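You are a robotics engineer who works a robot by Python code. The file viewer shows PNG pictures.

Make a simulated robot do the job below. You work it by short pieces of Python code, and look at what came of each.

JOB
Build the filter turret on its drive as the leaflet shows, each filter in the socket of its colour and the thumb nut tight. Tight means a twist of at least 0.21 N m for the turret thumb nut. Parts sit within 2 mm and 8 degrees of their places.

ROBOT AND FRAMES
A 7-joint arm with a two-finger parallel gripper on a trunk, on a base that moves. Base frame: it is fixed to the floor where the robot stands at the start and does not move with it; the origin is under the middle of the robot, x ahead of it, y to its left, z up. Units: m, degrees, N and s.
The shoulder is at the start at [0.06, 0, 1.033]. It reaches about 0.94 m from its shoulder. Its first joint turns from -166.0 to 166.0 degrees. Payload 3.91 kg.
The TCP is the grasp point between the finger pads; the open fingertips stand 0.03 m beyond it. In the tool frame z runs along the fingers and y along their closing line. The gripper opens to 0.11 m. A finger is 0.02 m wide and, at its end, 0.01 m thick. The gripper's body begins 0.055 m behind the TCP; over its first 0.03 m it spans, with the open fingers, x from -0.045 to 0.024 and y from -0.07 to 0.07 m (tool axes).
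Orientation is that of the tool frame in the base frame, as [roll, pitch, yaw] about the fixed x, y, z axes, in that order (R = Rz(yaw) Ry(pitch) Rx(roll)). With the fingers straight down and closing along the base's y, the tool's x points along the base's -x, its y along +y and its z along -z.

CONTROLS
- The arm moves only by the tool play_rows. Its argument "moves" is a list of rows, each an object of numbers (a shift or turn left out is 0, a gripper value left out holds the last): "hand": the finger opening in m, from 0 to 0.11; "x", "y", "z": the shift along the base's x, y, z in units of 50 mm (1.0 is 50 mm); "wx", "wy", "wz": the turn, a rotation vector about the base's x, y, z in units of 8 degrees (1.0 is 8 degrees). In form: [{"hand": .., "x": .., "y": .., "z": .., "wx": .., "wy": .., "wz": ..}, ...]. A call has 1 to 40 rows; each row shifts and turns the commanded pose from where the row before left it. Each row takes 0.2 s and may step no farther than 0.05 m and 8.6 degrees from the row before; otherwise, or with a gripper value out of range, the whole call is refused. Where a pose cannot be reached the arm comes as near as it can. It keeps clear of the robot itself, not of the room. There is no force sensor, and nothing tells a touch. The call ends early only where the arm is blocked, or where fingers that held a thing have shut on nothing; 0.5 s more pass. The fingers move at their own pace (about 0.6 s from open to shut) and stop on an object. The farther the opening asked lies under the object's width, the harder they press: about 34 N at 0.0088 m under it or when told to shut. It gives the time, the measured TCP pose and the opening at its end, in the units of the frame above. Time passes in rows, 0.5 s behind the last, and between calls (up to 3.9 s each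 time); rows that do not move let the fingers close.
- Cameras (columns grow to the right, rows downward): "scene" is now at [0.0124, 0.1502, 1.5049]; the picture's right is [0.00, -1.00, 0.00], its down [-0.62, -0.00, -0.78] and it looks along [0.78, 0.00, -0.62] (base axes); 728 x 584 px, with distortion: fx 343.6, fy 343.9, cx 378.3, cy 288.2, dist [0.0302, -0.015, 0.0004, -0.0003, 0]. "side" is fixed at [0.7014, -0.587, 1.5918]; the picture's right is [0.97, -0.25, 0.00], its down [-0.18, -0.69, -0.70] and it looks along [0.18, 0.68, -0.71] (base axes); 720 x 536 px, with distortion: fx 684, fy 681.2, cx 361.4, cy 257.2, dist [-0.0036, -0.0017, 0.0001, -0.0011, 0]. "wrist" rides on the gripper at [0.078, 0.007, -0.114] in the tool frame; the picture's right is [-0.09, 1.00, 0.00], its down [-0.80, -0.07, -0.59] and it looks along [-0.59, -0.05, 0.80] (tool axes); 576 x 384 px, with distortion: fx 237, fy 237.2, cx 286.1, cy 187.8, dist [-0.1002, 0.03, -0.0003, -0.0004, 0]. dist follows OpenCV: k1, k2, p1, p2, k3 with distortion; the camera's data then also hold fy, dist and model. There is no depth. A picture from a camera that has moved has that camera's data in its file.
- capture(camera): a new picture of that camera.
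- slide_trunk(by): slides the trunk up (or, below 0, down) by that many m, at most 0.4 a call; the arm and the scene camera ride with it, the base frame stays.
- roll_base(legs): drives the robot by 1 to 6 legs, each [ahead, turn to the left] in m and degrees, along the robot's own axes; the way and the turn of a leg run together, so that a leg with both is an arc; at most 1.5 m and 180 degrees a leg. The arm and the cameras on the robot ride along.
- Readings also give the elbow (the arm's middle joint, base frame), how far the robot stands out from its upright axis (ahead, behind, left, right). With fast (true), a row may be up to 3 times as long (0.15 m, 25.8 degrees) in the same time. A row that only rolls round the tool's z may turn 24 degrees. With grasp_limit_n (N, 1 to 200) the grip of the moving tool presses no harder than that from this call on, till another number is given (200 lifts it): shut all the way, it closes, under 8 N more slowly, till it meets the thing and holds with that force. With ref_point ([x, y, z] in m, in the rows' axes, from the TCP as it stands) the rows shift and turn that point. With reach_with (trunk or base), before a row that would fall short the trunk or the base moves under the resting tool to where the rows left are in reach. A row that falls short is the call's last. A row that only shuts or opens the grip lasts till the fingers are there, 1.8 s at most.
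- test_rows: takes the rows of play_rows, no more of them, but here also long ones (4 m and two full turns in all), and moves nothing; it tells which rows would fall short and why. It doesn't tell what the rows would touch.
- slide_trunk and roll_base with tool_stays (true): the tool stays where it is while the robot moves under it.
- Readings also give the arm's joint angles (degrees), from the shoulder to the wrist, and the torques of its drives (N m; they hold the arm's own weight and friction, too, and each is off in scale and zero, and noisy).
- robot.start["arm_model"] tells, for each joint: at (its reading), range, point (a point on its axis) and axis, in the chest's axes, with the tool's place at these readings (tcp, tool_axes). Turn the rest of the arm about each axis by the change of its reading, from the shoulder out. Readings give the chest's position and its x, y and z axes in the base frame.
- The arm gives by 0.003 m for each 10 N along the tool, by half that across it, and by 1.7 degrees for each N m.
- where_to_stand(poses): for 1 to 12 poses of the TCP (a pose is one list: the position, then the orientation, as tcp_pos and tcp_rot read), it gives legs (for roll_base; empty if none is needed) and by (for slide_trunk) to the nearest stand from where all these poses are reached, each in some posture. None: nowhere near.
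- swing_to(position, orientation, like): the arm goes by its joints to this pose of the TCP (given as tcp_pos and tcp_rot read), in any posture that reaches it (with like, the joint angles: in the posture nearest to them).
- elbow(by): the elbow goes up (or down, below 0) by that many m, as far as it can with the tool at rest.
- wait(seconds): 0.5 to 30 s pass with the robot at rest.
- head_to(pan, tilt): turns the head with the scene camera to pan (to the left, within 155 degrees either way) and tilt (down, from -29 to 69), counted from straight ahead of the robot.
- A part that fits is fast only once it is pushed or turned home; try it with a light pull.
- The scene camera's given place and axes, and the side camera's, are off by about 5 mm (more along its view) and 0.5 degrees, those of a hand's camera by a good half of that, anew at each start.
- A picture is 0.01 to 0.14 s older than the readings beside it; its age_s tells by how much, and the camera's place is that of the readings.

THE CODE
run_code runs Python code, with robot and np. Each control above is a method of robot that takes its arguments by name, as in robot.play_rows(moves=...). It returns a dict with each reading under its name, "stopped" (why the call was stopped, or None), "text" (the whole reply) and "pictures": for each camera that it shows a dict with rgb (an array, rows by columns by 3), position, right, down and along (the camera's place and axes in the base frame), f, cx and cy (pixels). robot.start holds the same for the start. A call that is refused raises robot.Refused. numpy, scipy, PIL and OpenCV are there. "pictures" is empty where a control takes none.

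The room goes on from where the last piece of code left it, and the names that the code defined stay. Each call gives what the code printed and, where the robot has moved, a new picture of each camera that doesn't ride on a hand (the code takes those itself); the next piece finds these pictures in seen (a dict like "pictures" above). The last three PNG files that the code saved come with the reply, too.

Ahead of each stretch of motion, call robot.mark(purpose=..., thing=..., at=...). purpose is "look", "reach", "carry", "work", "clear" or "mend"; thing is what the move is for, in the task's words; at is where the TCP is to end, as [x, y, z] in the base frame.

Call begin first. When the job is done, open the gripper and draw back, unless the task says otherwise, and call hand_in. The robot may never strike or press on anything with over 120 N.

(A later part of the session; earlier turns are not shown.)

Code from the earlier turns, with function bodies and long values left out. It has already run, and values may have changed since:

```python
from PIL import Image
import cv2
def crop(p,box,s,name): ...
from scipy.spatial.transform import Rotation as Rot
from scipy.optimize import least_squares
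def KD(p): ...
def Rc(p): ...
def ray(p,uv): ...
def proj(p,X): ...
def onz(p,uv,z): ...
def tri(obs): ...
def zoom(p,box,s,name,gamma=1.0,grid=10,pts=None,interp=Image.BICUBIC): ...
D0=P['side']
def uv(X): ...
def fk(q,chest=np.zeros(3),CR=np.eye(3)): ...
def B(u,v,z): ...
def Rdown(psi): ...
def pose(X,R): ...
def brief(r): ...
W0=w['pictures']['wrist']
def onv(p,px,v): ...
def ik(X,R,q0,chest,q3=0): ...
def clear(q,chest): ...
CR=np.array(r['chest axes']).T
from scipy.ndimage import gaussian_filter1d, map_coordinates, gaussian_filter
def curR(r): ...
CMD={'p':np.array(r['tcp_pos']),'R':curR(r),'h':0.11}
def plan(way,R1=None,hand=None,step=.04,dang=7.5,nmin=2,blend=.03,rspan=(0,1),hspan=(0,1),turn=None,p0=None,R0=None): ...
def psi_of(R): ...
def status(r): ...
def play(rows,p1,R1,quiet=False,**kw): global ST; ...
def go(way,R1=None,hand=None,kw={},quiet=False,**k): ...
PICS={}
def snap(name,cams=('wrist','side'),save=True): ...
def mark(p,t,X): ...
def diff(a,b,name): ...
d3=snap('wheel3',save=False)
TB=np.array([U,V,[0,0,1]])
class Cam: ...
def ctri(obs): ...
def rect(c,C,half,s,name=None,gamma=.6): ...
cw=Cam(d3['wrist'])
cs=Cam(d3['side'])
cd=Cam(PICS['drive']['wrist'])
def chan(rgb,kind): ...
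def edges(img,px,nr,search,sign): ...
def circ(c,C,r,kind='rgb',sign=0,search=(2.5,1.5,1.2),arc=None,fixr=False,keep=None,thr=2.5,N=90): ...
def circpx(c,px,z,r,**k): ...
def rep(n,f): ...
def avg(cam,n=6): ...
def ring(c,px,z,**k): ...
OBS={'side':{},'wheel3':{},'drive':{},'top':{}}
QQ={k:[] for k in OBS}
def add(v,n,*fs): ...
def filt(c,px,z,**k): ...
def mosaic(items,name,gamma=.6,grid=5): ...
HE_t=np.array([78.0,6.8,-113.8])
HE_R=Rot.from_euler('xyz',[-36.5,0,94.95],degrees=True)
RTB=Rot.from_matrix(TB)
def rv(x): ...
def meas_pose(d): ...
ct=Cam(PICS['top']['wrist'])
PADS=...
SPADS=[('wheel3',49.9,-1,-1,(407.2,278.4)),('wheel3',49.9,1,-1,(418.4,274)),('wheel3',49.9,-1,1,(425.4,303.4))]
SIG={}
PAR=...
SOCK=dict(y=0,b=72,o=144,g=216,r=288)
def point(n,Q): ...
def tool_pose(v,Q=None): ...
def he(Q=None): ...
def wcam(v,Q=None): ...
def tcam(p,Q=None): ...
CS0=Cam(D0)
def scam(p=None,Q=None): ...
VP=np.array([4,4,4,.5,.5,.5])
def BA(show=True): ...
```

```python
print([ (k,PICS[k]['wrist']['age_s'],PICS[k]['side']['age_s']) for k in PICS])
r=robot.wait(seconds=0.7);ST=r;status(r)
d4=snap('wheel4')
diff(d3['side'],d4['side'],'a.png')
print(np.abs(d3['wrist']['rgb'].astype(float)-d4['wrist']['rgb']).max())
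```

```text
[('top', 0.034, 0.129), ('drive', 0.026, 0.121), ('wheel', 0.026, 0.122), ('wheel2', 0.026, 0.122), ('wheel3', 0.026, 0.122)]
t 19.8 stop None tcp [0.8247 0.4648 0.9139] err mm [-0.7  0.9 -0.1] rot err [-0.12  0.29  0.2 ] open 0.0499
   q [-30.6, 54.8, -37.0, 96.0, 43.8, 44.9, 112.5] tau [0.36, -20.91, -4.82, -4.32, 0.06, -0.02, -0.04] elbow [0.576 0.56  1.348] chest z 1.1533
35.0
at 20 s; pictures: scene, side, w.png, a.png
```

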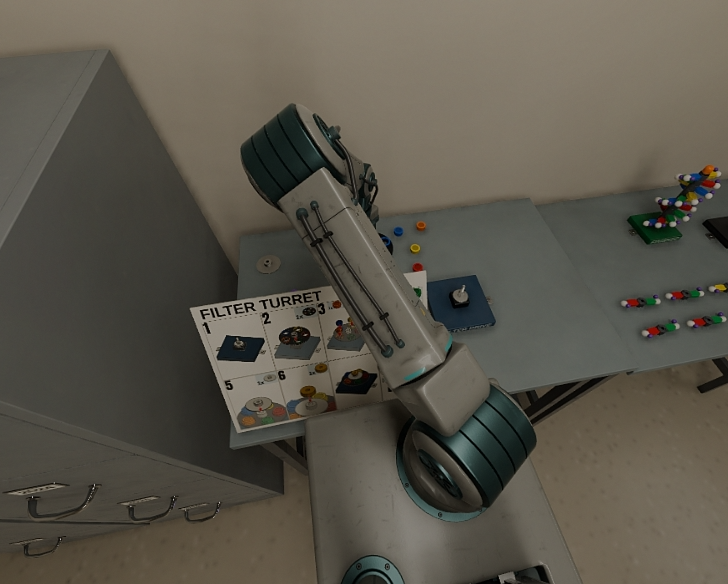

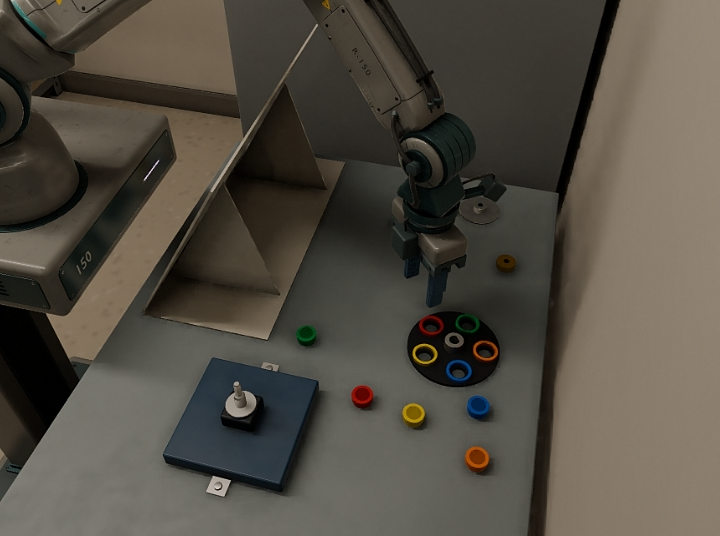

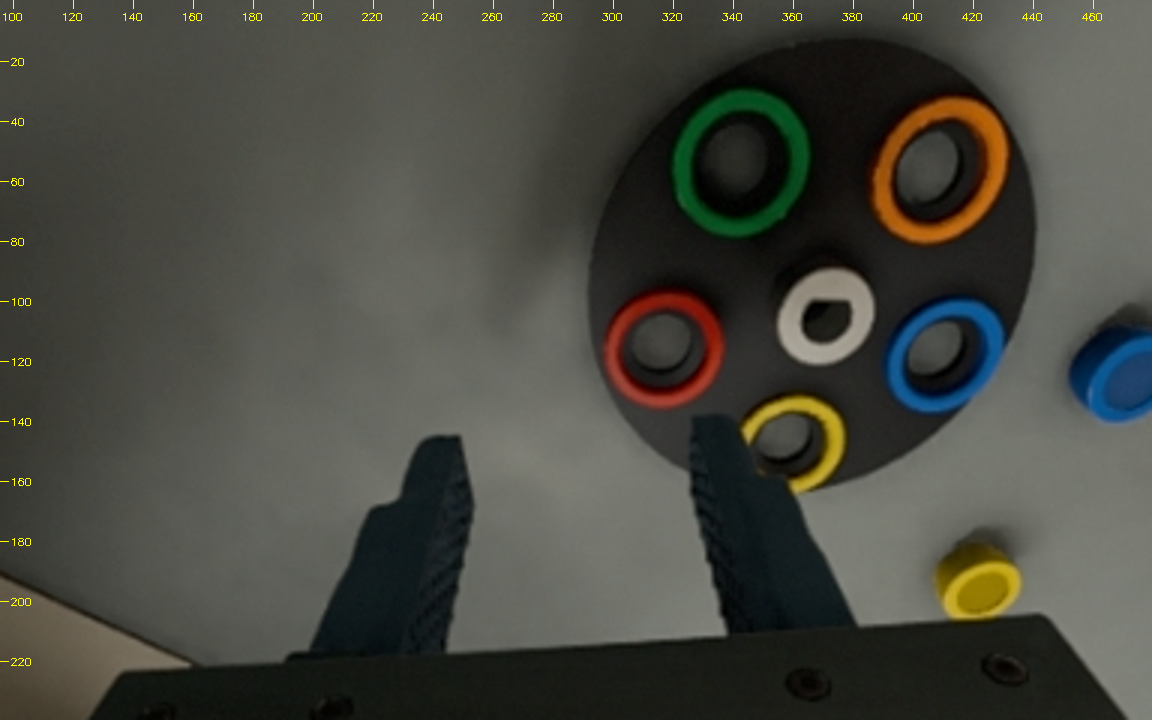

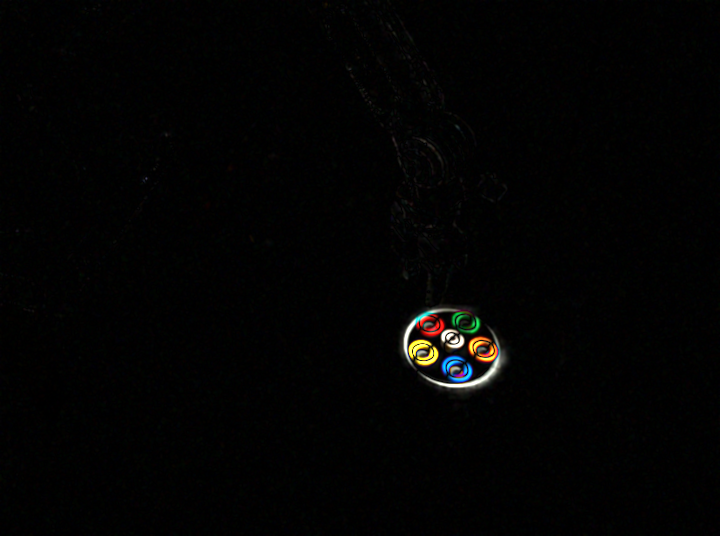

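```python
cw=Cam(d4['wrist']);cs=Cam(d4['side'])
old=OBS.pop('wheel3');PAR.pop('v_wheel3');SPADS=[('wheel4',)+s[1:] for s in SPADS]
def add(v,n,*fs,show=False):
    for f in fs:
        if show: rep(v+' '+n,f)
        QQ.setdefault(v,[]).append(f['q'])
    OBS.setdefault(v,{})[n]=np.mean([f['px'] for f in fs],0)
for n in 'gobry':
    add('wheel4','w'+n,*ring(cw,old['w'+n],830,keep=(lambda q:(q[:,0]>361)|(q[:,1]<142)) if n=='y' else None));add('side','w'+n,*ring(cs,OBS['side']['w'+n]+[3.3,2.8],825))
add('wheel4','whub',circpx(cw,old['whub'],840,13,kind='lum',sign=-1));add('side','whub',circpx(cs,OBS['side']['whub']+[3.3,2.8],835,13,kind='lum',sign=-1))
add('wheel4','fb',*filt(cw,(474,126.5),833));add('wheel4','fy',*filt(cw,(422.8,197),833,keep=lambda q:q[:,1]<204.5))
VP=np.array([.6,.6,.6,.15,.15,.15]);BA()
```

```text
cost 10.773175794080199
he [ 0.43 -1.49 -0.74  0.08 -0.15 -0.06] +- [0.48 0.42 0.67 0.12 0.15 0.09]
side [-1.87  3.53 -3.78 -0.04 -0.25 -0.35] +- [2.9  2.37 2.96 0.18 0.15 0.15]
pad [ 9.63 30.    1.32] +- [0.09 0.4  0.32]
shaft [644.99 237.15] +- [0.63 0.55]
zfl [868.71] +- [0.99]
ztip [911.86] +- [1.01]
wheel [881.18 421.95 216.12] +- [0.61 0.59 0.17]
wgeo [ 44.   829.16 838.64] +- [0.14 0.82 0.84]
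zf [833.8] +- [0.88]
fb [927.   330.04] +- [0.73 0.68]
fo [935.05 256.82] +- [0.82 0.75]
fy [848.98 297.99] +- [0.64 0.6 ]
fr [779.3  308.66] +- [0.59 0.56]
fg [679.16 386.84] +- [0.57 0.65]
st1 [627.17 371.36 821.39] +- [0.8  1.22 2.06]
bolt [644.34 150.33 824.43] +- [0.9  0.89 1.44]
v_drive [ 0.05 -0.33  0.25 -0.04 -0.11  0.05] +- [0.54 0.52 0.54 0.13 0.14 0.13]
v_top [-0.13  0.11 -0.05  0.04  0.06  0.02] +- [0.58 0.57 0.6  0.13 0.13 0.15]
v_wheel4 [ 0.1   0.18 -0.16  0.04  0.03 -0.03] +- [0.56 0.56 0.54 0.14 0.13 0.13]
pads [[-0.2, -0.0], [-0.1, 0.1], [0.2, 0.0], [0.0, -0.2], [0.3, -0.1], [0.3, -0.2], [-0.2, 0.1], [-0.1, 0.2]]
('sp', 'wheel4', -1, -1) [-0.6, 0.1]
('sp', 'wheel4', 1, -1) [0.1, -0.0]
('sp', 'wheel4', -1, 1) [-0.1, -0.2]
side {'wg': (0.1, -0.0), 'wo': (-0.1, 0.0), 'wb': (0.1, 0.0), 'wr': (0.1, -0.0), 'wy': (0.0, 0.0), 'whub': (-0.1, -0.0), 'fl': (0.0, 0.0), 'tip': (-0.0, -0.0), 'fb': (0.0, -0.0), 'fo': (0.0, 0.0), 'fy': (-0.0, 0.0), 'fr': (-0.1, 0.0), 'fg': (0.0, -0.0), 'st1': (-0.1, 0.1), 'bolt': (0.0, -0.0)}
drive {'fl': (-0.1, 0.0), 'tip': (0.0, -0.1), 'fg': (-0.0, -0.1), 'fr': (0.1, 0.2), 'st1': (0.1, 0.1), 'bolt': (-0.0, -0.0)}
top {'fl': (0.0, -0.1)}
wheel4 {'wg': (0.0, -0.0), 'wo': (-0.1, -0.0), 'wb': (0.1, -0.0), 'wr': (0.0, -0.0), 'wy': (-0.0, 0.1), 'whub': (-0.1, 0.1), 'fb': (0.0, 0.0), 'fy': (-0.1, -0.1)}
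at 20 s; pictures: none, as the robot has not moved
```

```python
def line(c,A,Bp,kind='rgb',sign=0,search=(2.5,1.2),N=40):
    A=np.array(A,float);Bp=np.array(Bp,float);img=chan(c.p['rgb'],kind)
    for s in search:
        X=A+np.linspace(0,1,N)[:,None]*(Bp-A);px=c.proj(X);tt=c.proj(X+(Bp-A)*1e-3)-px;nr=np.c_[tt[:,1],-tt[:,0]];nr/=np.linalg.norm(nr,axis=1)[:,None]
        q,w=edges(img,px,nr,s,sign);q=q[w>1.5];Y=c.onz(q,A[2])
        d=(Bp-A);L=np.linalg.norm(d);d/=L;n=np.array([-d[1],d[0],0]);t=(Y-A)@d;e=(Y-A)@n
        s_=least_squares(lambda x:e-x[0]-x[1]*t,[0,0],loss='cauchy',f_scale=.2);x=s_.x
        A,Bp=A+n*x[0],Bp+n*(x[0]+x[1]*L)
    return dict(mid=(A+Bp)/2,ang=np.degrees(np.arctan2(*(Bp-A)[[1,0]])),q=q,rms=np.median(np.abs(s_.fun))*1.48)
cd=wcam('drive');cw=wcam('wheel4');cs=scam(d4['side']);sh=PAR['shaft']
for c in (cd,cs):
  for a,b in [((75,-65),(75,65)),((-75,-65),(-75,65)),((-65,75),(65,75)),((-65,-75),(65,-75))]:
    f=line(c,np.r_[sh+a,840],np.r_[sh+b,840]);print((f['mid'][:2]-sh).round(2),round(f['ang'],2),round(f['rms'],2),len(f['q']))
hub=point('whub',PAR);a=np.radians(PAR['wheel'][2]+180);e=np.array([np.cos(a),np.sin(a),0]);t=np.array([-e[1],e[0],0])
f=line(cw,hub+e*4.6-t*3.8,hub+e*4.6+t*3.8);print('wheel flat',(f['mid']-hub)@e,f['ang']-90-(PAR['wheel'][2]-180))
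rep('bore',circ(cw,hub,7,kind='lum',sign=1,arc=[(-40,110)]))
rep('hub',circ(cw,hub,13,kind='lum',sign=-1))
for z in (824,826): rep('plate far',circ(cw,np.r_[hub[:2],z],65,kind='lum',sign=1,arc=[(-65,20),(65,20)]));rep('plate far side',circ(cs,np.r_[hub[:2],z],65,kind='lum',sign=1,arc=[(0,80)]))
for z in (818,820): rep('plate near side',circ(cs,np.r_[hub[:2],z],65,kind='lum',sign=1,arc=[(180,80)]))
for z in (818,820):
  for n in 'ob': rep('hole '+n,circ(cw,np.r_[point('w'+n,PAR)[:2],z],9,kind='lum',sign=-1,arc=[(0,80)]));print(point('w'+n,PAR))
def cpts(c,C,prof):
    a=np.linspace(0,2*np.pi,40,endpoint=False)
    return np.vstack([c.proj(np.c_[C[0]+r*np.cos(a),C[1]+r*np.sin(a),z+0*a]) for r,z in prof])
prof=[(7,868.7),(7,883.5),(4,910.9)]
mosaic([(cd.p,(262,100,302,150),16,cpts(cd,sh,prof)),(cs.p,(220,372,260,422),16,cpts(cs,sh,prof))],'a.png',.8)
```

```text
[74.21  0.  ] 89.37 0.25 40
[-74.59   0.  ] 89.6 0.17 40
[-0.   74.54] -0.37 0.11 40
[  0.   -74.13] -0.45 0.12 40
[72.89  0.  ] 89.35 0.23 40
[-74.47   0.  ] 89.5 0.12 40
[ 0.   74.51] -0.4 0.25 40
[ -0.   -73.25] -0.27 0.56 40
wheel flat 5.093491759826501 0.3132663707309149
bore [881.2  421.68 838.64] r 6.99 rms 0.07 n 55 [371.03 105.9 ]
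hub [881.28 421.92 838.64] r 12.94 rms 0.07 n 90 [370.9  105.65]
plate far [881.3 421.9 824. ] r 63.81 rms 0.07 n 13 [365.95 100.25]
plate far side [881.38 422.02 824.  ] r 63.95 rms 0.15 n 36 [452.87 346.01]
plate far [881.44 422.9  826.  ] r 63.19 rms 0.08 n 14 [365.92 100.11]
plate far side [881.42 420.47 826.  ] r 63.78 rms 0.15 n 36 [452.86 346.01]
plate near side [881.38 422.97 818.  ] r 64.21 rms 0.11 n 40 [452.54 348.08]
plate near side [881.42 421.43 820.  ] r 64.04 rms 0.11 n 40 [452.54 348.08]
hole o [925.67 421.29 818.  ] r 8.72 rms 0.06 n 38 [403.87  55.39]
[925.175  422.0428 829.1619]
hole b [894.98 379.41 818.  ] r 9.03 rms 0.07 n 40 [406.09 114.83]
[894.8591 380.1396 829.1619]
hole o [925.32 422.15 820.  ] r 8.64 rms 0.06 n 38 [403.87  55.39]
[925.175  422.0428 829.1619]
hole b [894.92 380.67 820.  ] r 8.94 rms 0.07 n 40 [406.09 114.83]
[894.8591 380.1396 829.1619]
at 20 s; pictures: a.png
```

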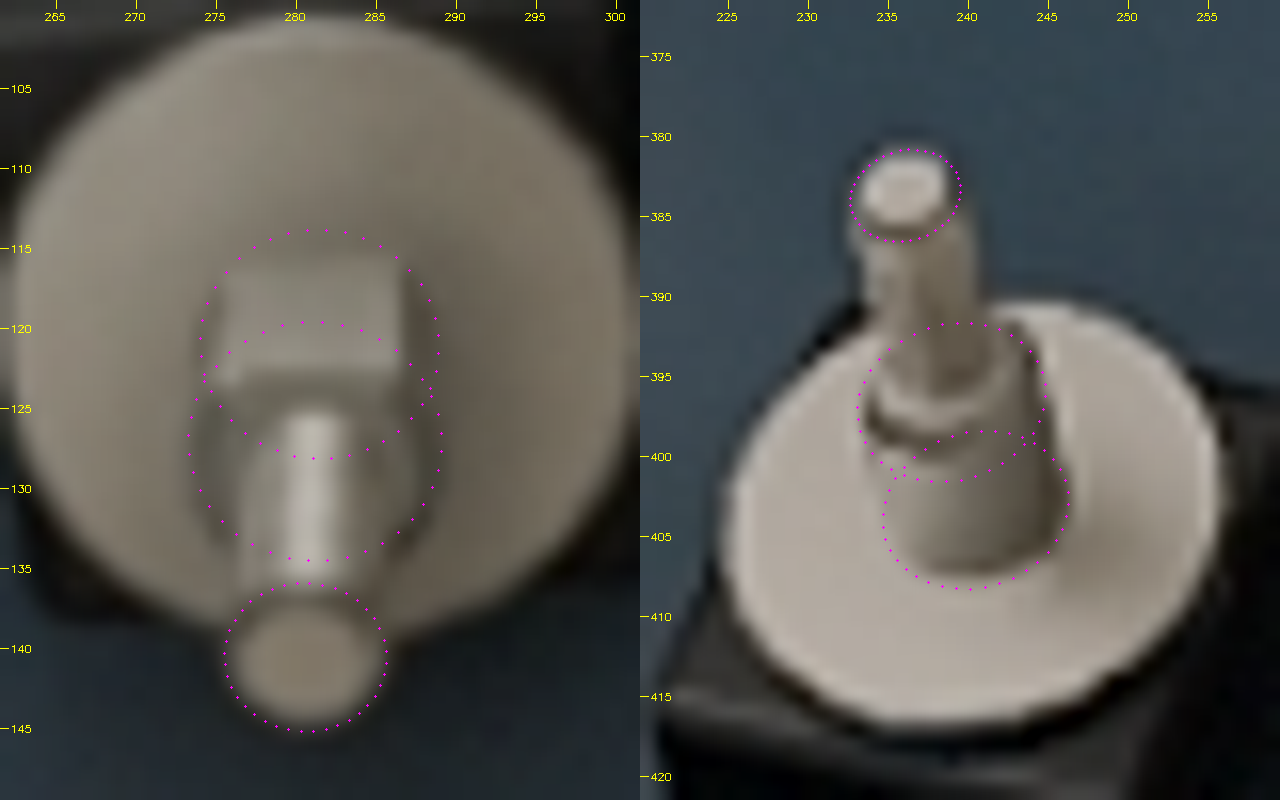

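```python
def Bm(X): return TB.T@np.array(X,float)/1000
def cmdm(): return uv(CMD['p'])*1000
G=np.r_[PAR['wheel'][:2],860.6]
mark('reach','filter wheel',Bm(G))
r=go([Bm(G+[0,0,30]),Bm(G+[0,0,15])],Rdown(-143.4),.038,step=.03)
def wheel_pts(x,Q=PAR):
    """x: centre of ring plane, yaw, two tilts, in a z-up frame"""
    g=Q['wgeo'];L={n:[g[0]*np.cos(np.radians(a)),g[0]*np.sin(np.radians(a)),0] for n,a in SOCK.items()};L['hub']=[0,0,g[2]-g[1]]
    M=rv([x[4],x[5],0])*rv([0,0,x[3]]);return {n:x[:3]+M.apply(p) for n,p in L.items()}
def finger_keep(op,grow=2.5):
    c=tcam(W0);m=np.zeros((384,576),np.uint8)
    for s in (1,-1):
        for z0,z1,t,hw in ((10,30.3,10.5,10),(-55,12,14.5,11.5)):
            X=[[x,s*(op/2+y),z] for x in(-hw,hw) for y in(0,t) for z in(z0,z1)]
            cv2.fillConvexPoly(m,cv2.convexHull(np.round(c.proj(X)).astype(np.int32)),1)
    cv2.fillConvexPoly(m,np.array([[126,222],[445,205],[576,330],[576,384],[0,384]]),1)
    D=cv2.distanceTransform(1-m,cv2.DIST_L2,5)
    return lambda q:map_coordinates(D,[q[:,1],q[:,0]],order=1)>grow
d=snap('wh_hov');c=wcam('wh_hov');kp=finger_keep(38)
for n in 'gobry':
    try: add('wh_hov','w'+n,*ring(c,c.proj(point('w'+n,PAR))[0],829,keep=kp),show=True)
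    except Exception as e: print(n,e)
add('wh_hov','whub',circ(c,point('whub',PAR),13,kind='lum',sign=-1,keep=kp),show=True)
zoom(c.p,(156,20,416,230),4,'w.png',.7,pts=np.vstack(QQ['wh_hov']))
```

```text
t 21.2 stop None tcp [0.8808 0.4229 0.8753] err mm [-0.3  0.9 -0.3] rot err [ 0.14 -0.02 -0.3 ] open 0.038
   q [-22.6, 64.2, -36.2, 82.1, 45.2, 48.6, 115.8] tau [-0.01, -23.37, -5.05, -4.64, 0.03, 0.04, -0.02] elbow [0.617 0.53  1.292] chest z 1.1533
wh_hov wg [894.86 463.02 829.  ] r 17.00 rms 0.15 n 89 [246.73  99.26]
wh_hov wg [895.11 463.05 829.  ] r 12.68 rms 0.17 n 90 [246.85  98.92]
wh_hov wo [925.33 421.12 829.  ] r 17.10 rms 0.12 n 90 [324.29  92.97]
wh_hov wo [925.3  421.36 829.  ] r 12.57 rms 0.11 n 90 [323.99  92.81]
wh_hov wb [894.86 379.14 829.  ] r 16.97 rms 0.14 n 43 [344.42 156.66]
wh_hov wb [895.06 379.52 829.  ] r 12.55 rms 0.12 n 42 [344.21 156.24]
wh_hov wr [845.61 447.1  829.  ] r 17.06 rms 0.08 n 36 [237.42 163.9 ]
wh_hov wr [845.99 447.26 829.  ] r 12.34 rms 0.06 n 32 [237.44 163.45]
wh_hov wy [845.62 395.29 829.  ] r 17.24 rms 0.10 n 90 [292.86 191.15]
wh_hov wy [845.97 395.48 829.  ] r 12.42 rms 0.08 n 90 [292.89 190.79]
wh_hov whub [881.36 421.2  838.64] r 12.82 rms 0.09 n 90 [289.27 150.18]
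at 21 s; pictures: scene, side, w.png
```

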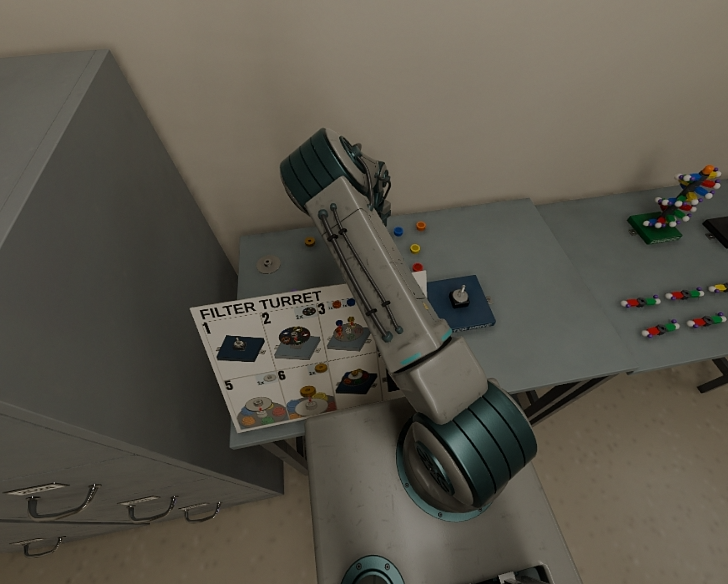

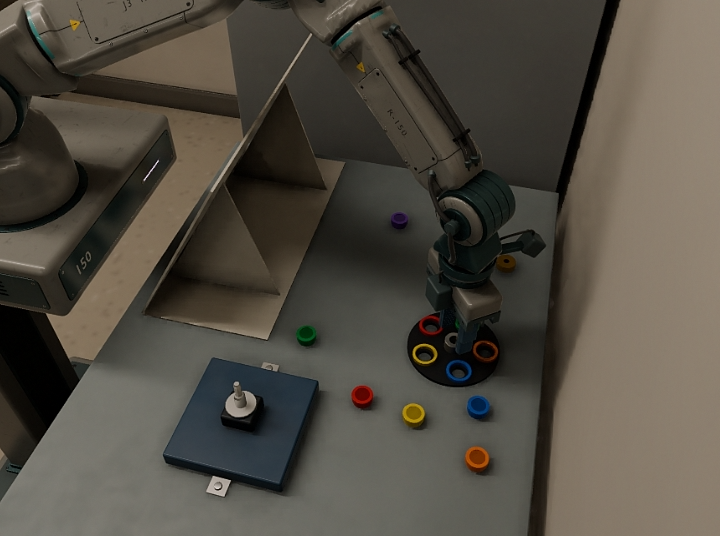

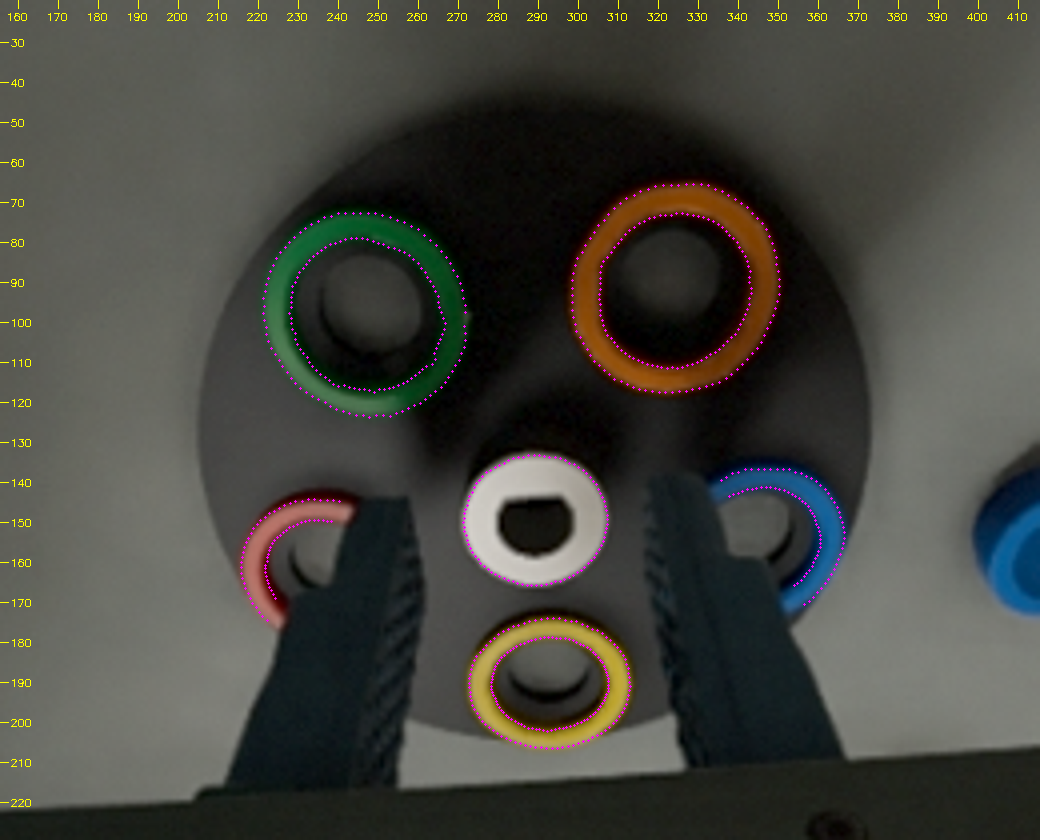

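```python
BA(['he','wheel','wgeo','shaft','zfl','ztip','zf','v_wh_hov'])
p,R=tool_pose('wh_hov');G=np.r_[PAR['wheel'][:2],PAR['wgeo'][1]+31.2];print(p,G,psi_of(RTB.inv()*R))
rows,p1,R1=plan([CMD['p']+Bm(G-p)],step=.012)
r=play(rows+[{},{'hand':.014}],p1,R1)
d=snap('wh_grip')
def wheel_in_tool(p,x0=None,op=26,show=True):
    c=tcam(p);F=np.diag([-1.,1,-1]);c=Cam(p,F@c.o,F@c.R);kp=finger_keep(op)   # frame: as bench axes with psi=0
    x=np.array([0,0,-31.2,0,0,0.]) if x0 is None else x0;qs=[]
    for it in range(2):
        ob={};qs=[]
        for n,X in wheel_pts(x).items():
            fs=[circ(c,X,12.9,kind='lum',sign=-1,keep=kp,fixr=True)] if n=='hub' else [circ(c,X,17.08,kind='sat',sign=-1,keep=kp,fixr=True),circ(c,X,12.52,kind='sat',sign=1,keep=kp,fixr=True)]
            ob[n]=np.mean([f['px'] for f in fs],0);qs+=[f['q'] for f in fs]
        s=least_squares(lambda x:np.concatenate([c.proj(X)[0]-ob[n] for n,X in wheel_pts(x).items()]),x);x=s.x
    if show: print('wheel in hand',x.round(2),'res',np.abs(s.fun).max().round(2));zoom(p,(156,20,416,230),4,'w.png',.7,pts=np.vstack(qs))
    return x
xw=wheel_in_tool(d['wrist'])
```

```text
cost 11.5436019168999
he [ 0.43 -1.43 -0.76  0.1  -0.15 -0.04] +- [0.46 0.39 0.65 0.12 0.14 0.09]
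shaft [644.92 237.06] +- [0.61 0.53]
zfl [868.79] +- [0.93]
ztip [911.94] +- [0.96]
wheel [881.27 421.6  216.04] +- [0.44 0.44 0.14]
wgeo [ 43.99 829.09 838.63] +- [0.12 0.7  0.72]
zf [833.76] +- [0.76]
v_wh_hov [-0.09  0.34  0.04  0.02  0.02  0.04] +- [0.45 0.44 0.47 0.14 0.14 0.12]
wh_hov {'wg': (-0.1, 0.0), 'wo': (0.0, -0.0), 'wb': (-0.0, -0.0), 'wr': (0.1, 0.1), 'wy': (0.0, 0.0), 'whub': (-0.1, -0.1)}
[881.2564 422.2973 875.206 ] [881.2688 421.603  860.2877] [-143.6608   -0.1189    0.0691]
t 22.7 stop None tcp [0.881  0.4227 0.861 ] err mm [-0.2  1.5  0.3] rot err [ 0.2 -0.1 -0.3] open 0.0255
   q [-22.0, 65.8, -35.4, 81.3, 45.8, 47.6, 115.5] tau [0.34, -21.86, -4.49, -4.04, 0.08, -0.06, 0.02] elbow [0.625 0.525 1.284] chest z 1.1534
wheel in hand [  0.85  -0.05 -31.31  -0.3    0.11  -0.06] res 0.17
at 23 s; pictures: scene, side, w.png
```

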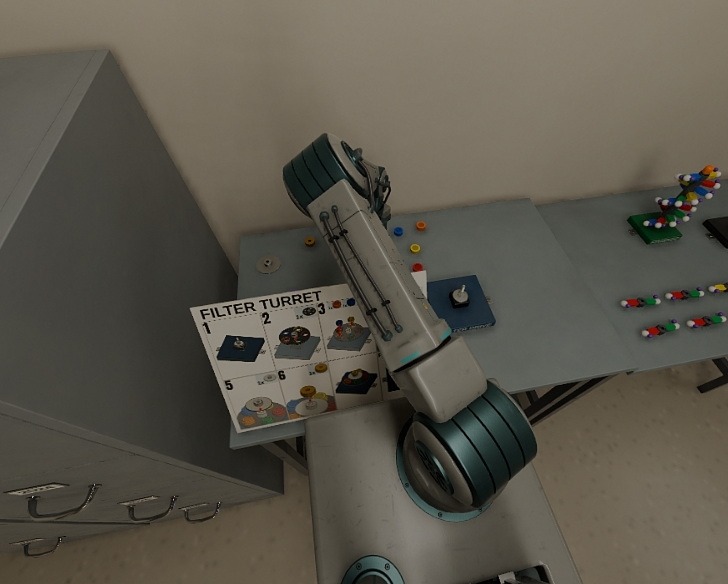

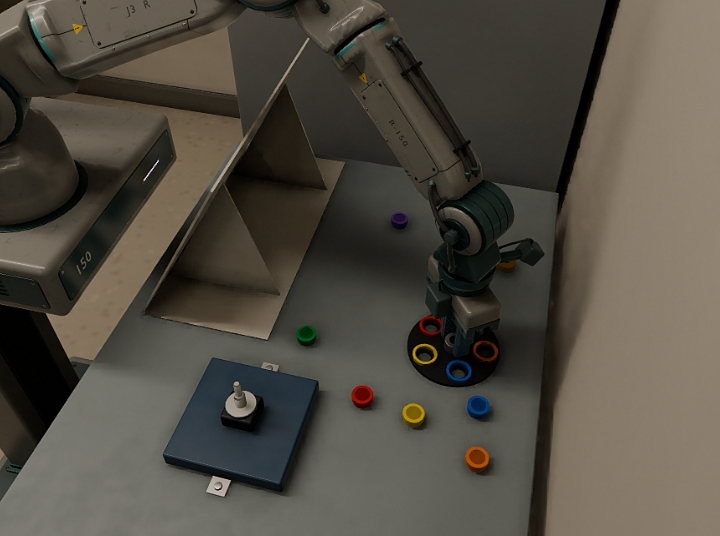

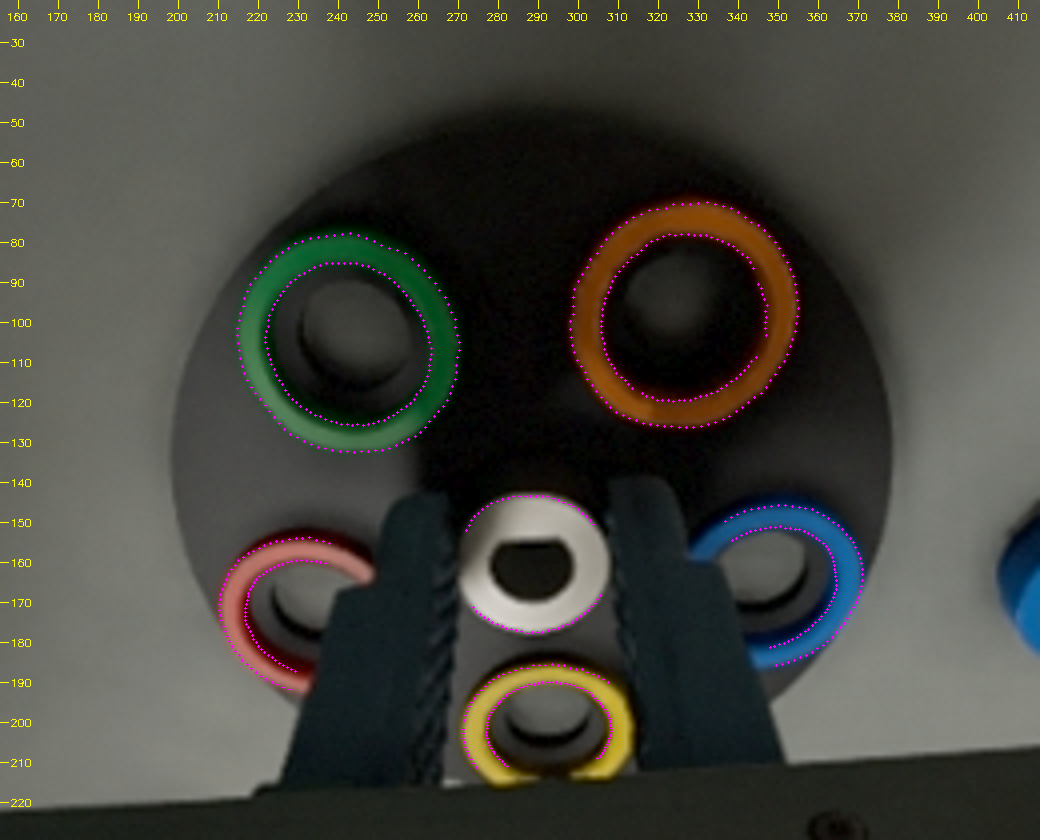

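```python
sh=PAR['shaft'];T=np.r_[sh-xw[:2],961]
mark('carry','filter wheel',Bm([T[0],T[1],910]))
c0=cmdm()
r=go([Bm(c0+[0,0,75]),Bm([785,290,978]),Bm(T+[0,0,16]),Bm(T)],Rdown(-.15),dang=8.2,blend=.05,rspan=(.0,1.0001) if 0 else (0,1))
d=snap('wh_over');xw=wheel_in_tool(d['wrist'],xw)
p,R=tool_pose('wh_over');print(p,psi_of(RTB.inv()*R))
zoom(d['wrist'],(126,0,476,230),3.4,'w.png',.7,grid=20)
```

```text
t 27.1 stop None tcp [0.6436 0.2372 0.9603] err mm [-0.5  0.1 -0.7] rot err [ 0.3  -0.   -0.15] open 0.0255
   q [20.9, 29.1, -6.5, 126.3, 8.0, 24.9, -32.8] tau [-0.16, -15.83, -0.85, -4.16, 0.12, 0.03, 0.0] elbow [0.488 0.33  1.469] chest z 1.1529
wheel in hand [  0.64  -0.07 -31.16  -0.33   0.28  -0.19] res 0.27
[643.9971 236.3927 959.9598] [-0.3619 -0.136   0.1749]
at 27 s; pictures: scene, side, w.png
```

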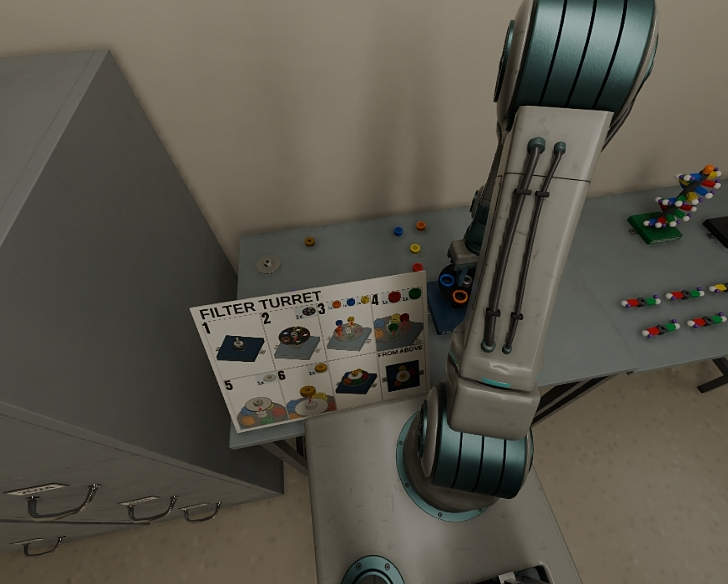

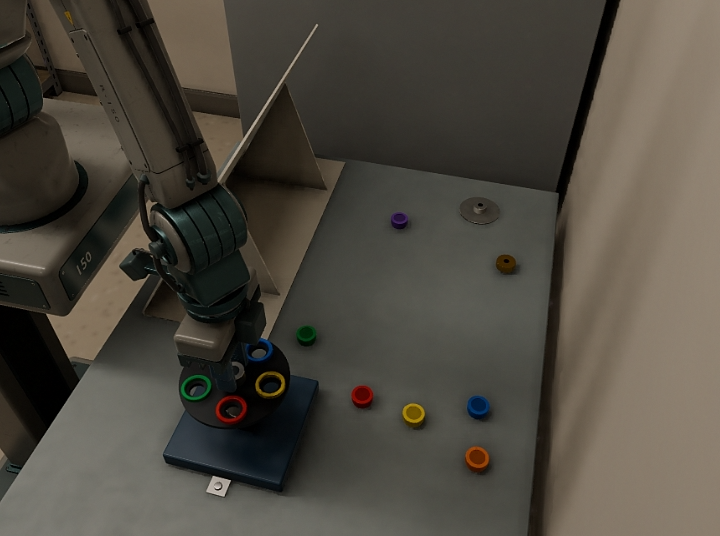

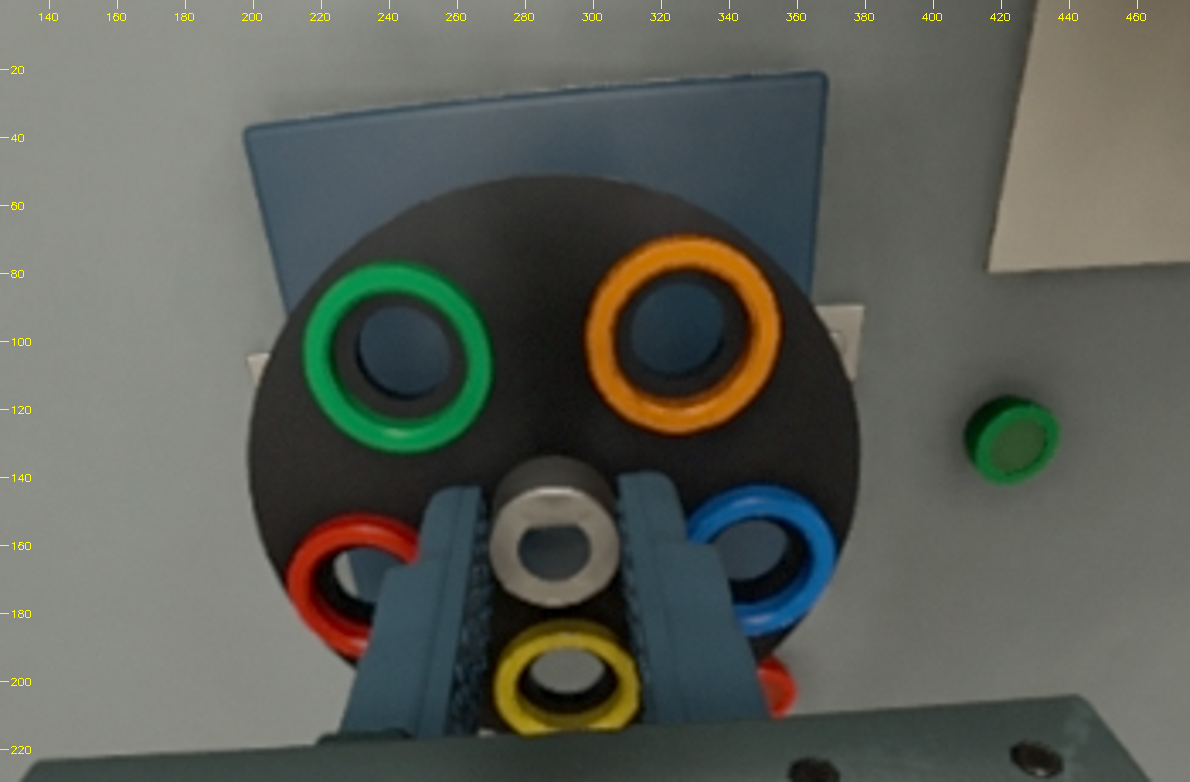

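```python
def base_edges(c,u1=-25):
    sh=PAR['shaft'];o=[]
    for a,b in [((-74.5,-62),(-74.5,62)),((-68,74.8),(u1,74.8)),((-68,-73.8),(u1,-73.8))]:
        f=line(c,np.r_[sh+a,840],np.r_[sh+b,840]);o.append(f)
    return np.array([o[0]['mid'][0],(o[1]['mid'][1]+o[2]['mid'][1])/2,o[1]['mid'][1]-o[2]['mid'][1],o[0]['ang']])
ref=base_edges(wcam('drive'));now=base_edges(wcam('wh_over'));print(ref,now-ref)
cs=scam(d['side']);Fm=np.diag([-1.,1,-1])
for n in 'gry':
    X=p+R.apply(Fm@wheel_pts(xw)[n]);a,b=ring(cs,cs.proj(X)[0],X[2]);print(n,((a['C']+b['C'])/2-X).round(2))
bot=p+R.apply(Fm@(xw[:3]-[0,0,9.8]));bot[:2]-=(now-ref)[:2];print('bore',bot,'shaft',sh)
e=sh-bot[:2];assert np.abs(e).max()<2.5
r=go([CMD['p']+Bm([e[0],e[1],933.8-p[2]])],step=.012)
d=snap('wh_stud');xw=wheel_in_tool(d['wrist'],xw)
p,R=tool_pose('wh_stud');now=base_edges(wcam('wh_stud'),-35);print(p,now-base_edges(wcam('drive'),-35))
zoom(d['wrist'],(262,135,316,185),18,'a.png',.8,grid=5)
```

```text
[570.3547 237.582  148.6425  89.5632] [ 0.4359  0.1462  0.067  -0.1084]
g [-0.37  0.2   0.  ]
r [-0.23  0.26  0.  ]
y [-0.08  0.26  0.  ]
bore [644.2246 236.3248 918.9991] shaft [644.9235 237.0557]
t 28.3 stop None tcp [0.6447 0.2373 0.9362] err mm [-0.1 -0.5  1.4] rot err [ 0.3   0.1  -0.25] open 0.0255
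   q [21.6, 32.8, -5.5, 126.2, 8.7, 21.4, -33.2] tau [0.62, -17.13, -0.43, -3.45, 0.11, 0.06, -0.04] elbow [0.504 0.319 1.454] chest z 1.1529
wheel in hand [  0.62  -0.07 -31.13  -0.33   0.28  -0.14] res 0.3
[645.6449 236.3873 935.2762] [ 0.968  -0.2363  0.5214 -0.0023]
at 28 s; pictures: scene, side, w.png, a.png
```

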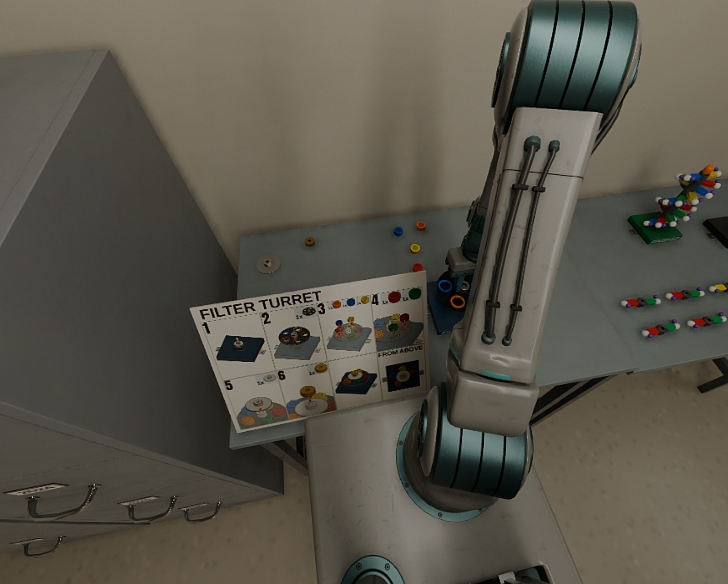

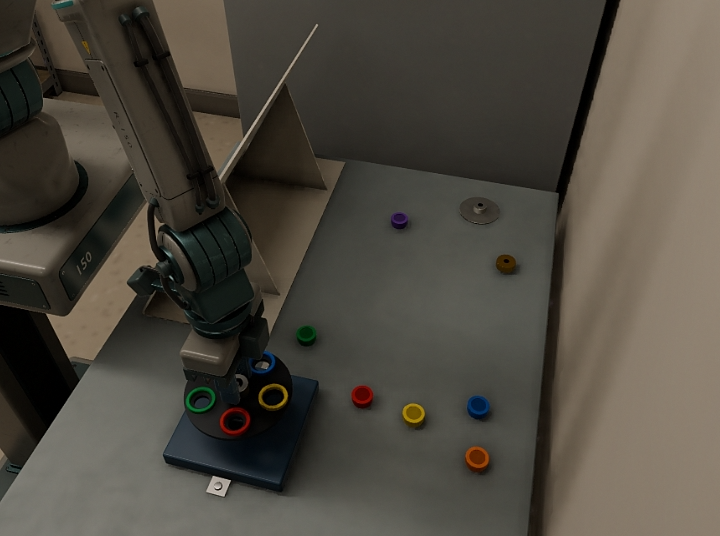

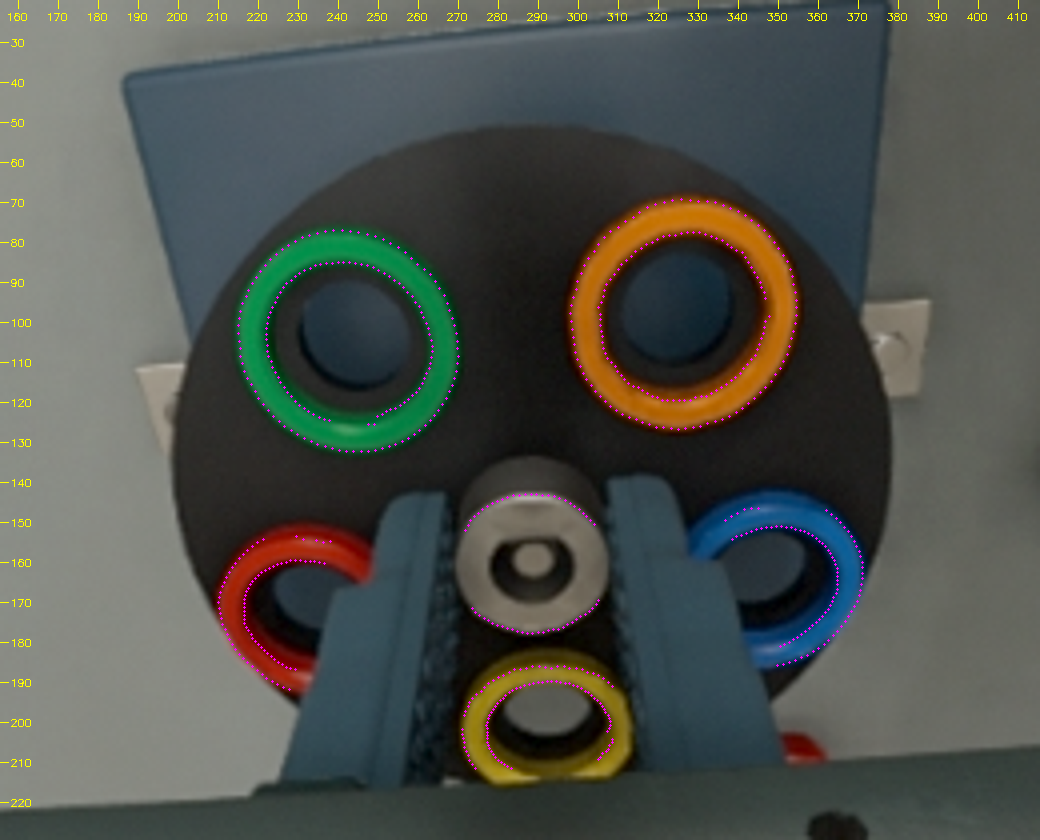

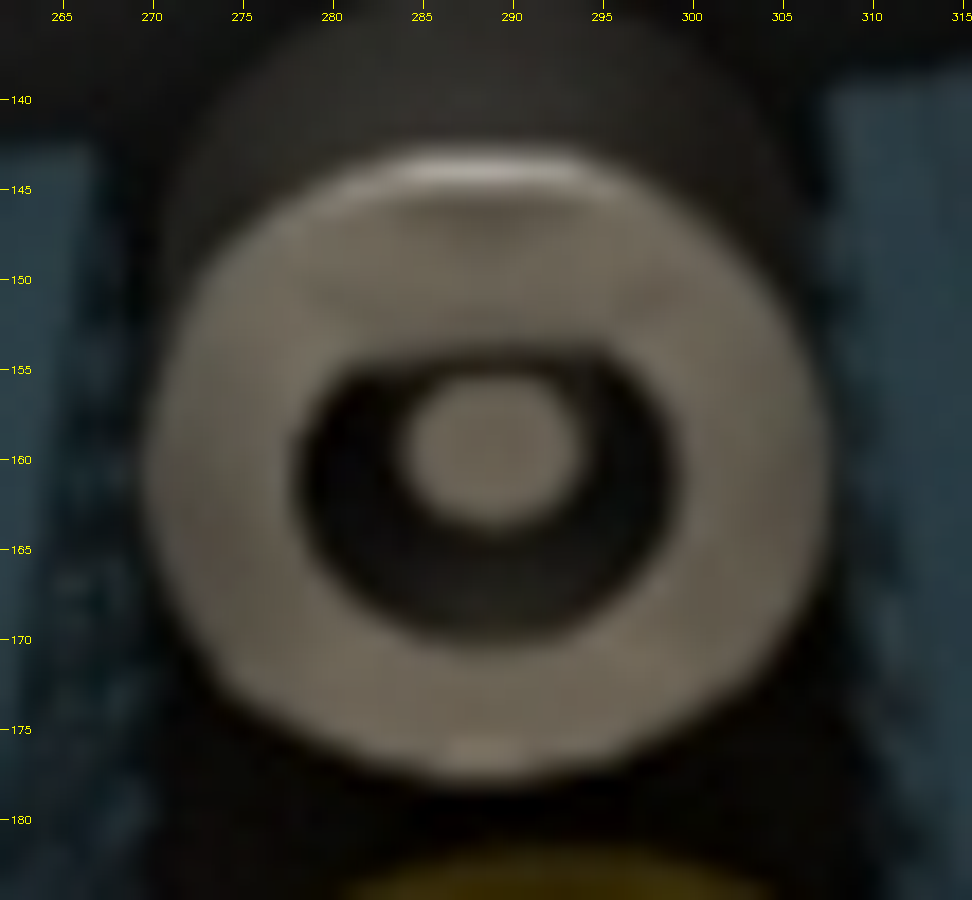

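```python
r=go([CMD['p']+Bm([-.4,.35,-3]),CMD['p']+Bm([-.4,.35,-13])],step=.006,blend=0)
d=snap('wh_in');x1=wheel_in_tool(d['wrist'],xw);p,R=tool_pose('wh_in');print(p,cmdm())
if p[2]-cmdm()[2]<1.8 and abs(x1[2]-xw[2])<.5 and np.abs(x1[4:]).max()<1.5:
    r=go([CMD['p']+Bm([0,0,908.3-cmdm()[2]])],step=.006)
    d=snap('wh_seat');x1=wheel_in_tool(d['wrist'],xw);p,R=tool_pose('wh_seat');print(p,cmdm())
zoom(d['wrist'],(262,135,316,195),15,'a.png',.8,grid=5)
```

```text
t 29.2 stop None tcp [0.645  0.2374 0.9214] err mm [ 0.6 -0.8 -0.4] rot err [ 0.    0.1  -0.25] open 0.0255
   q [21.8, 34.6, -5.2, 126.1, 8.9, 19.7, -33.2] tau [-0.27, -16.62, 0.16, -3.83, 0.19, -0.19, -0.04] elbow [0.514 0.314 1.446] chest z 1.1529
wheel in hand [  0.63  -0.06 -31.15  -0.33   0.18  -0.15] res 0.27
[644.5189 237.2378 921.2926] [644.3726 238.1907 921.8402]
t 30.2 stop None tcp [0.6441 0.2381 0.9105] err mm [-0.3 -0.1  2.2] rot err [-0.    0.   -0.25] open 0.0255
   q [22.2, 36.4, -4.7, 125.9, 9.2, 18.0, -33.4] tau [-0.48, -14.26, 1.13, -2.91, 0.35, 0.06, -0.02] elbow [0.524 0.312 1.435] chest z 1.153
wheel in hand [  0.61  -0.05 -31.18  -0.32   0.1   -0.29] res 0.14
[644.4127 237.2543 910.4687] [644.3726 238.1907 908.3   ]
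at 30 s; pictures: scene, side, w.png, a.png
```

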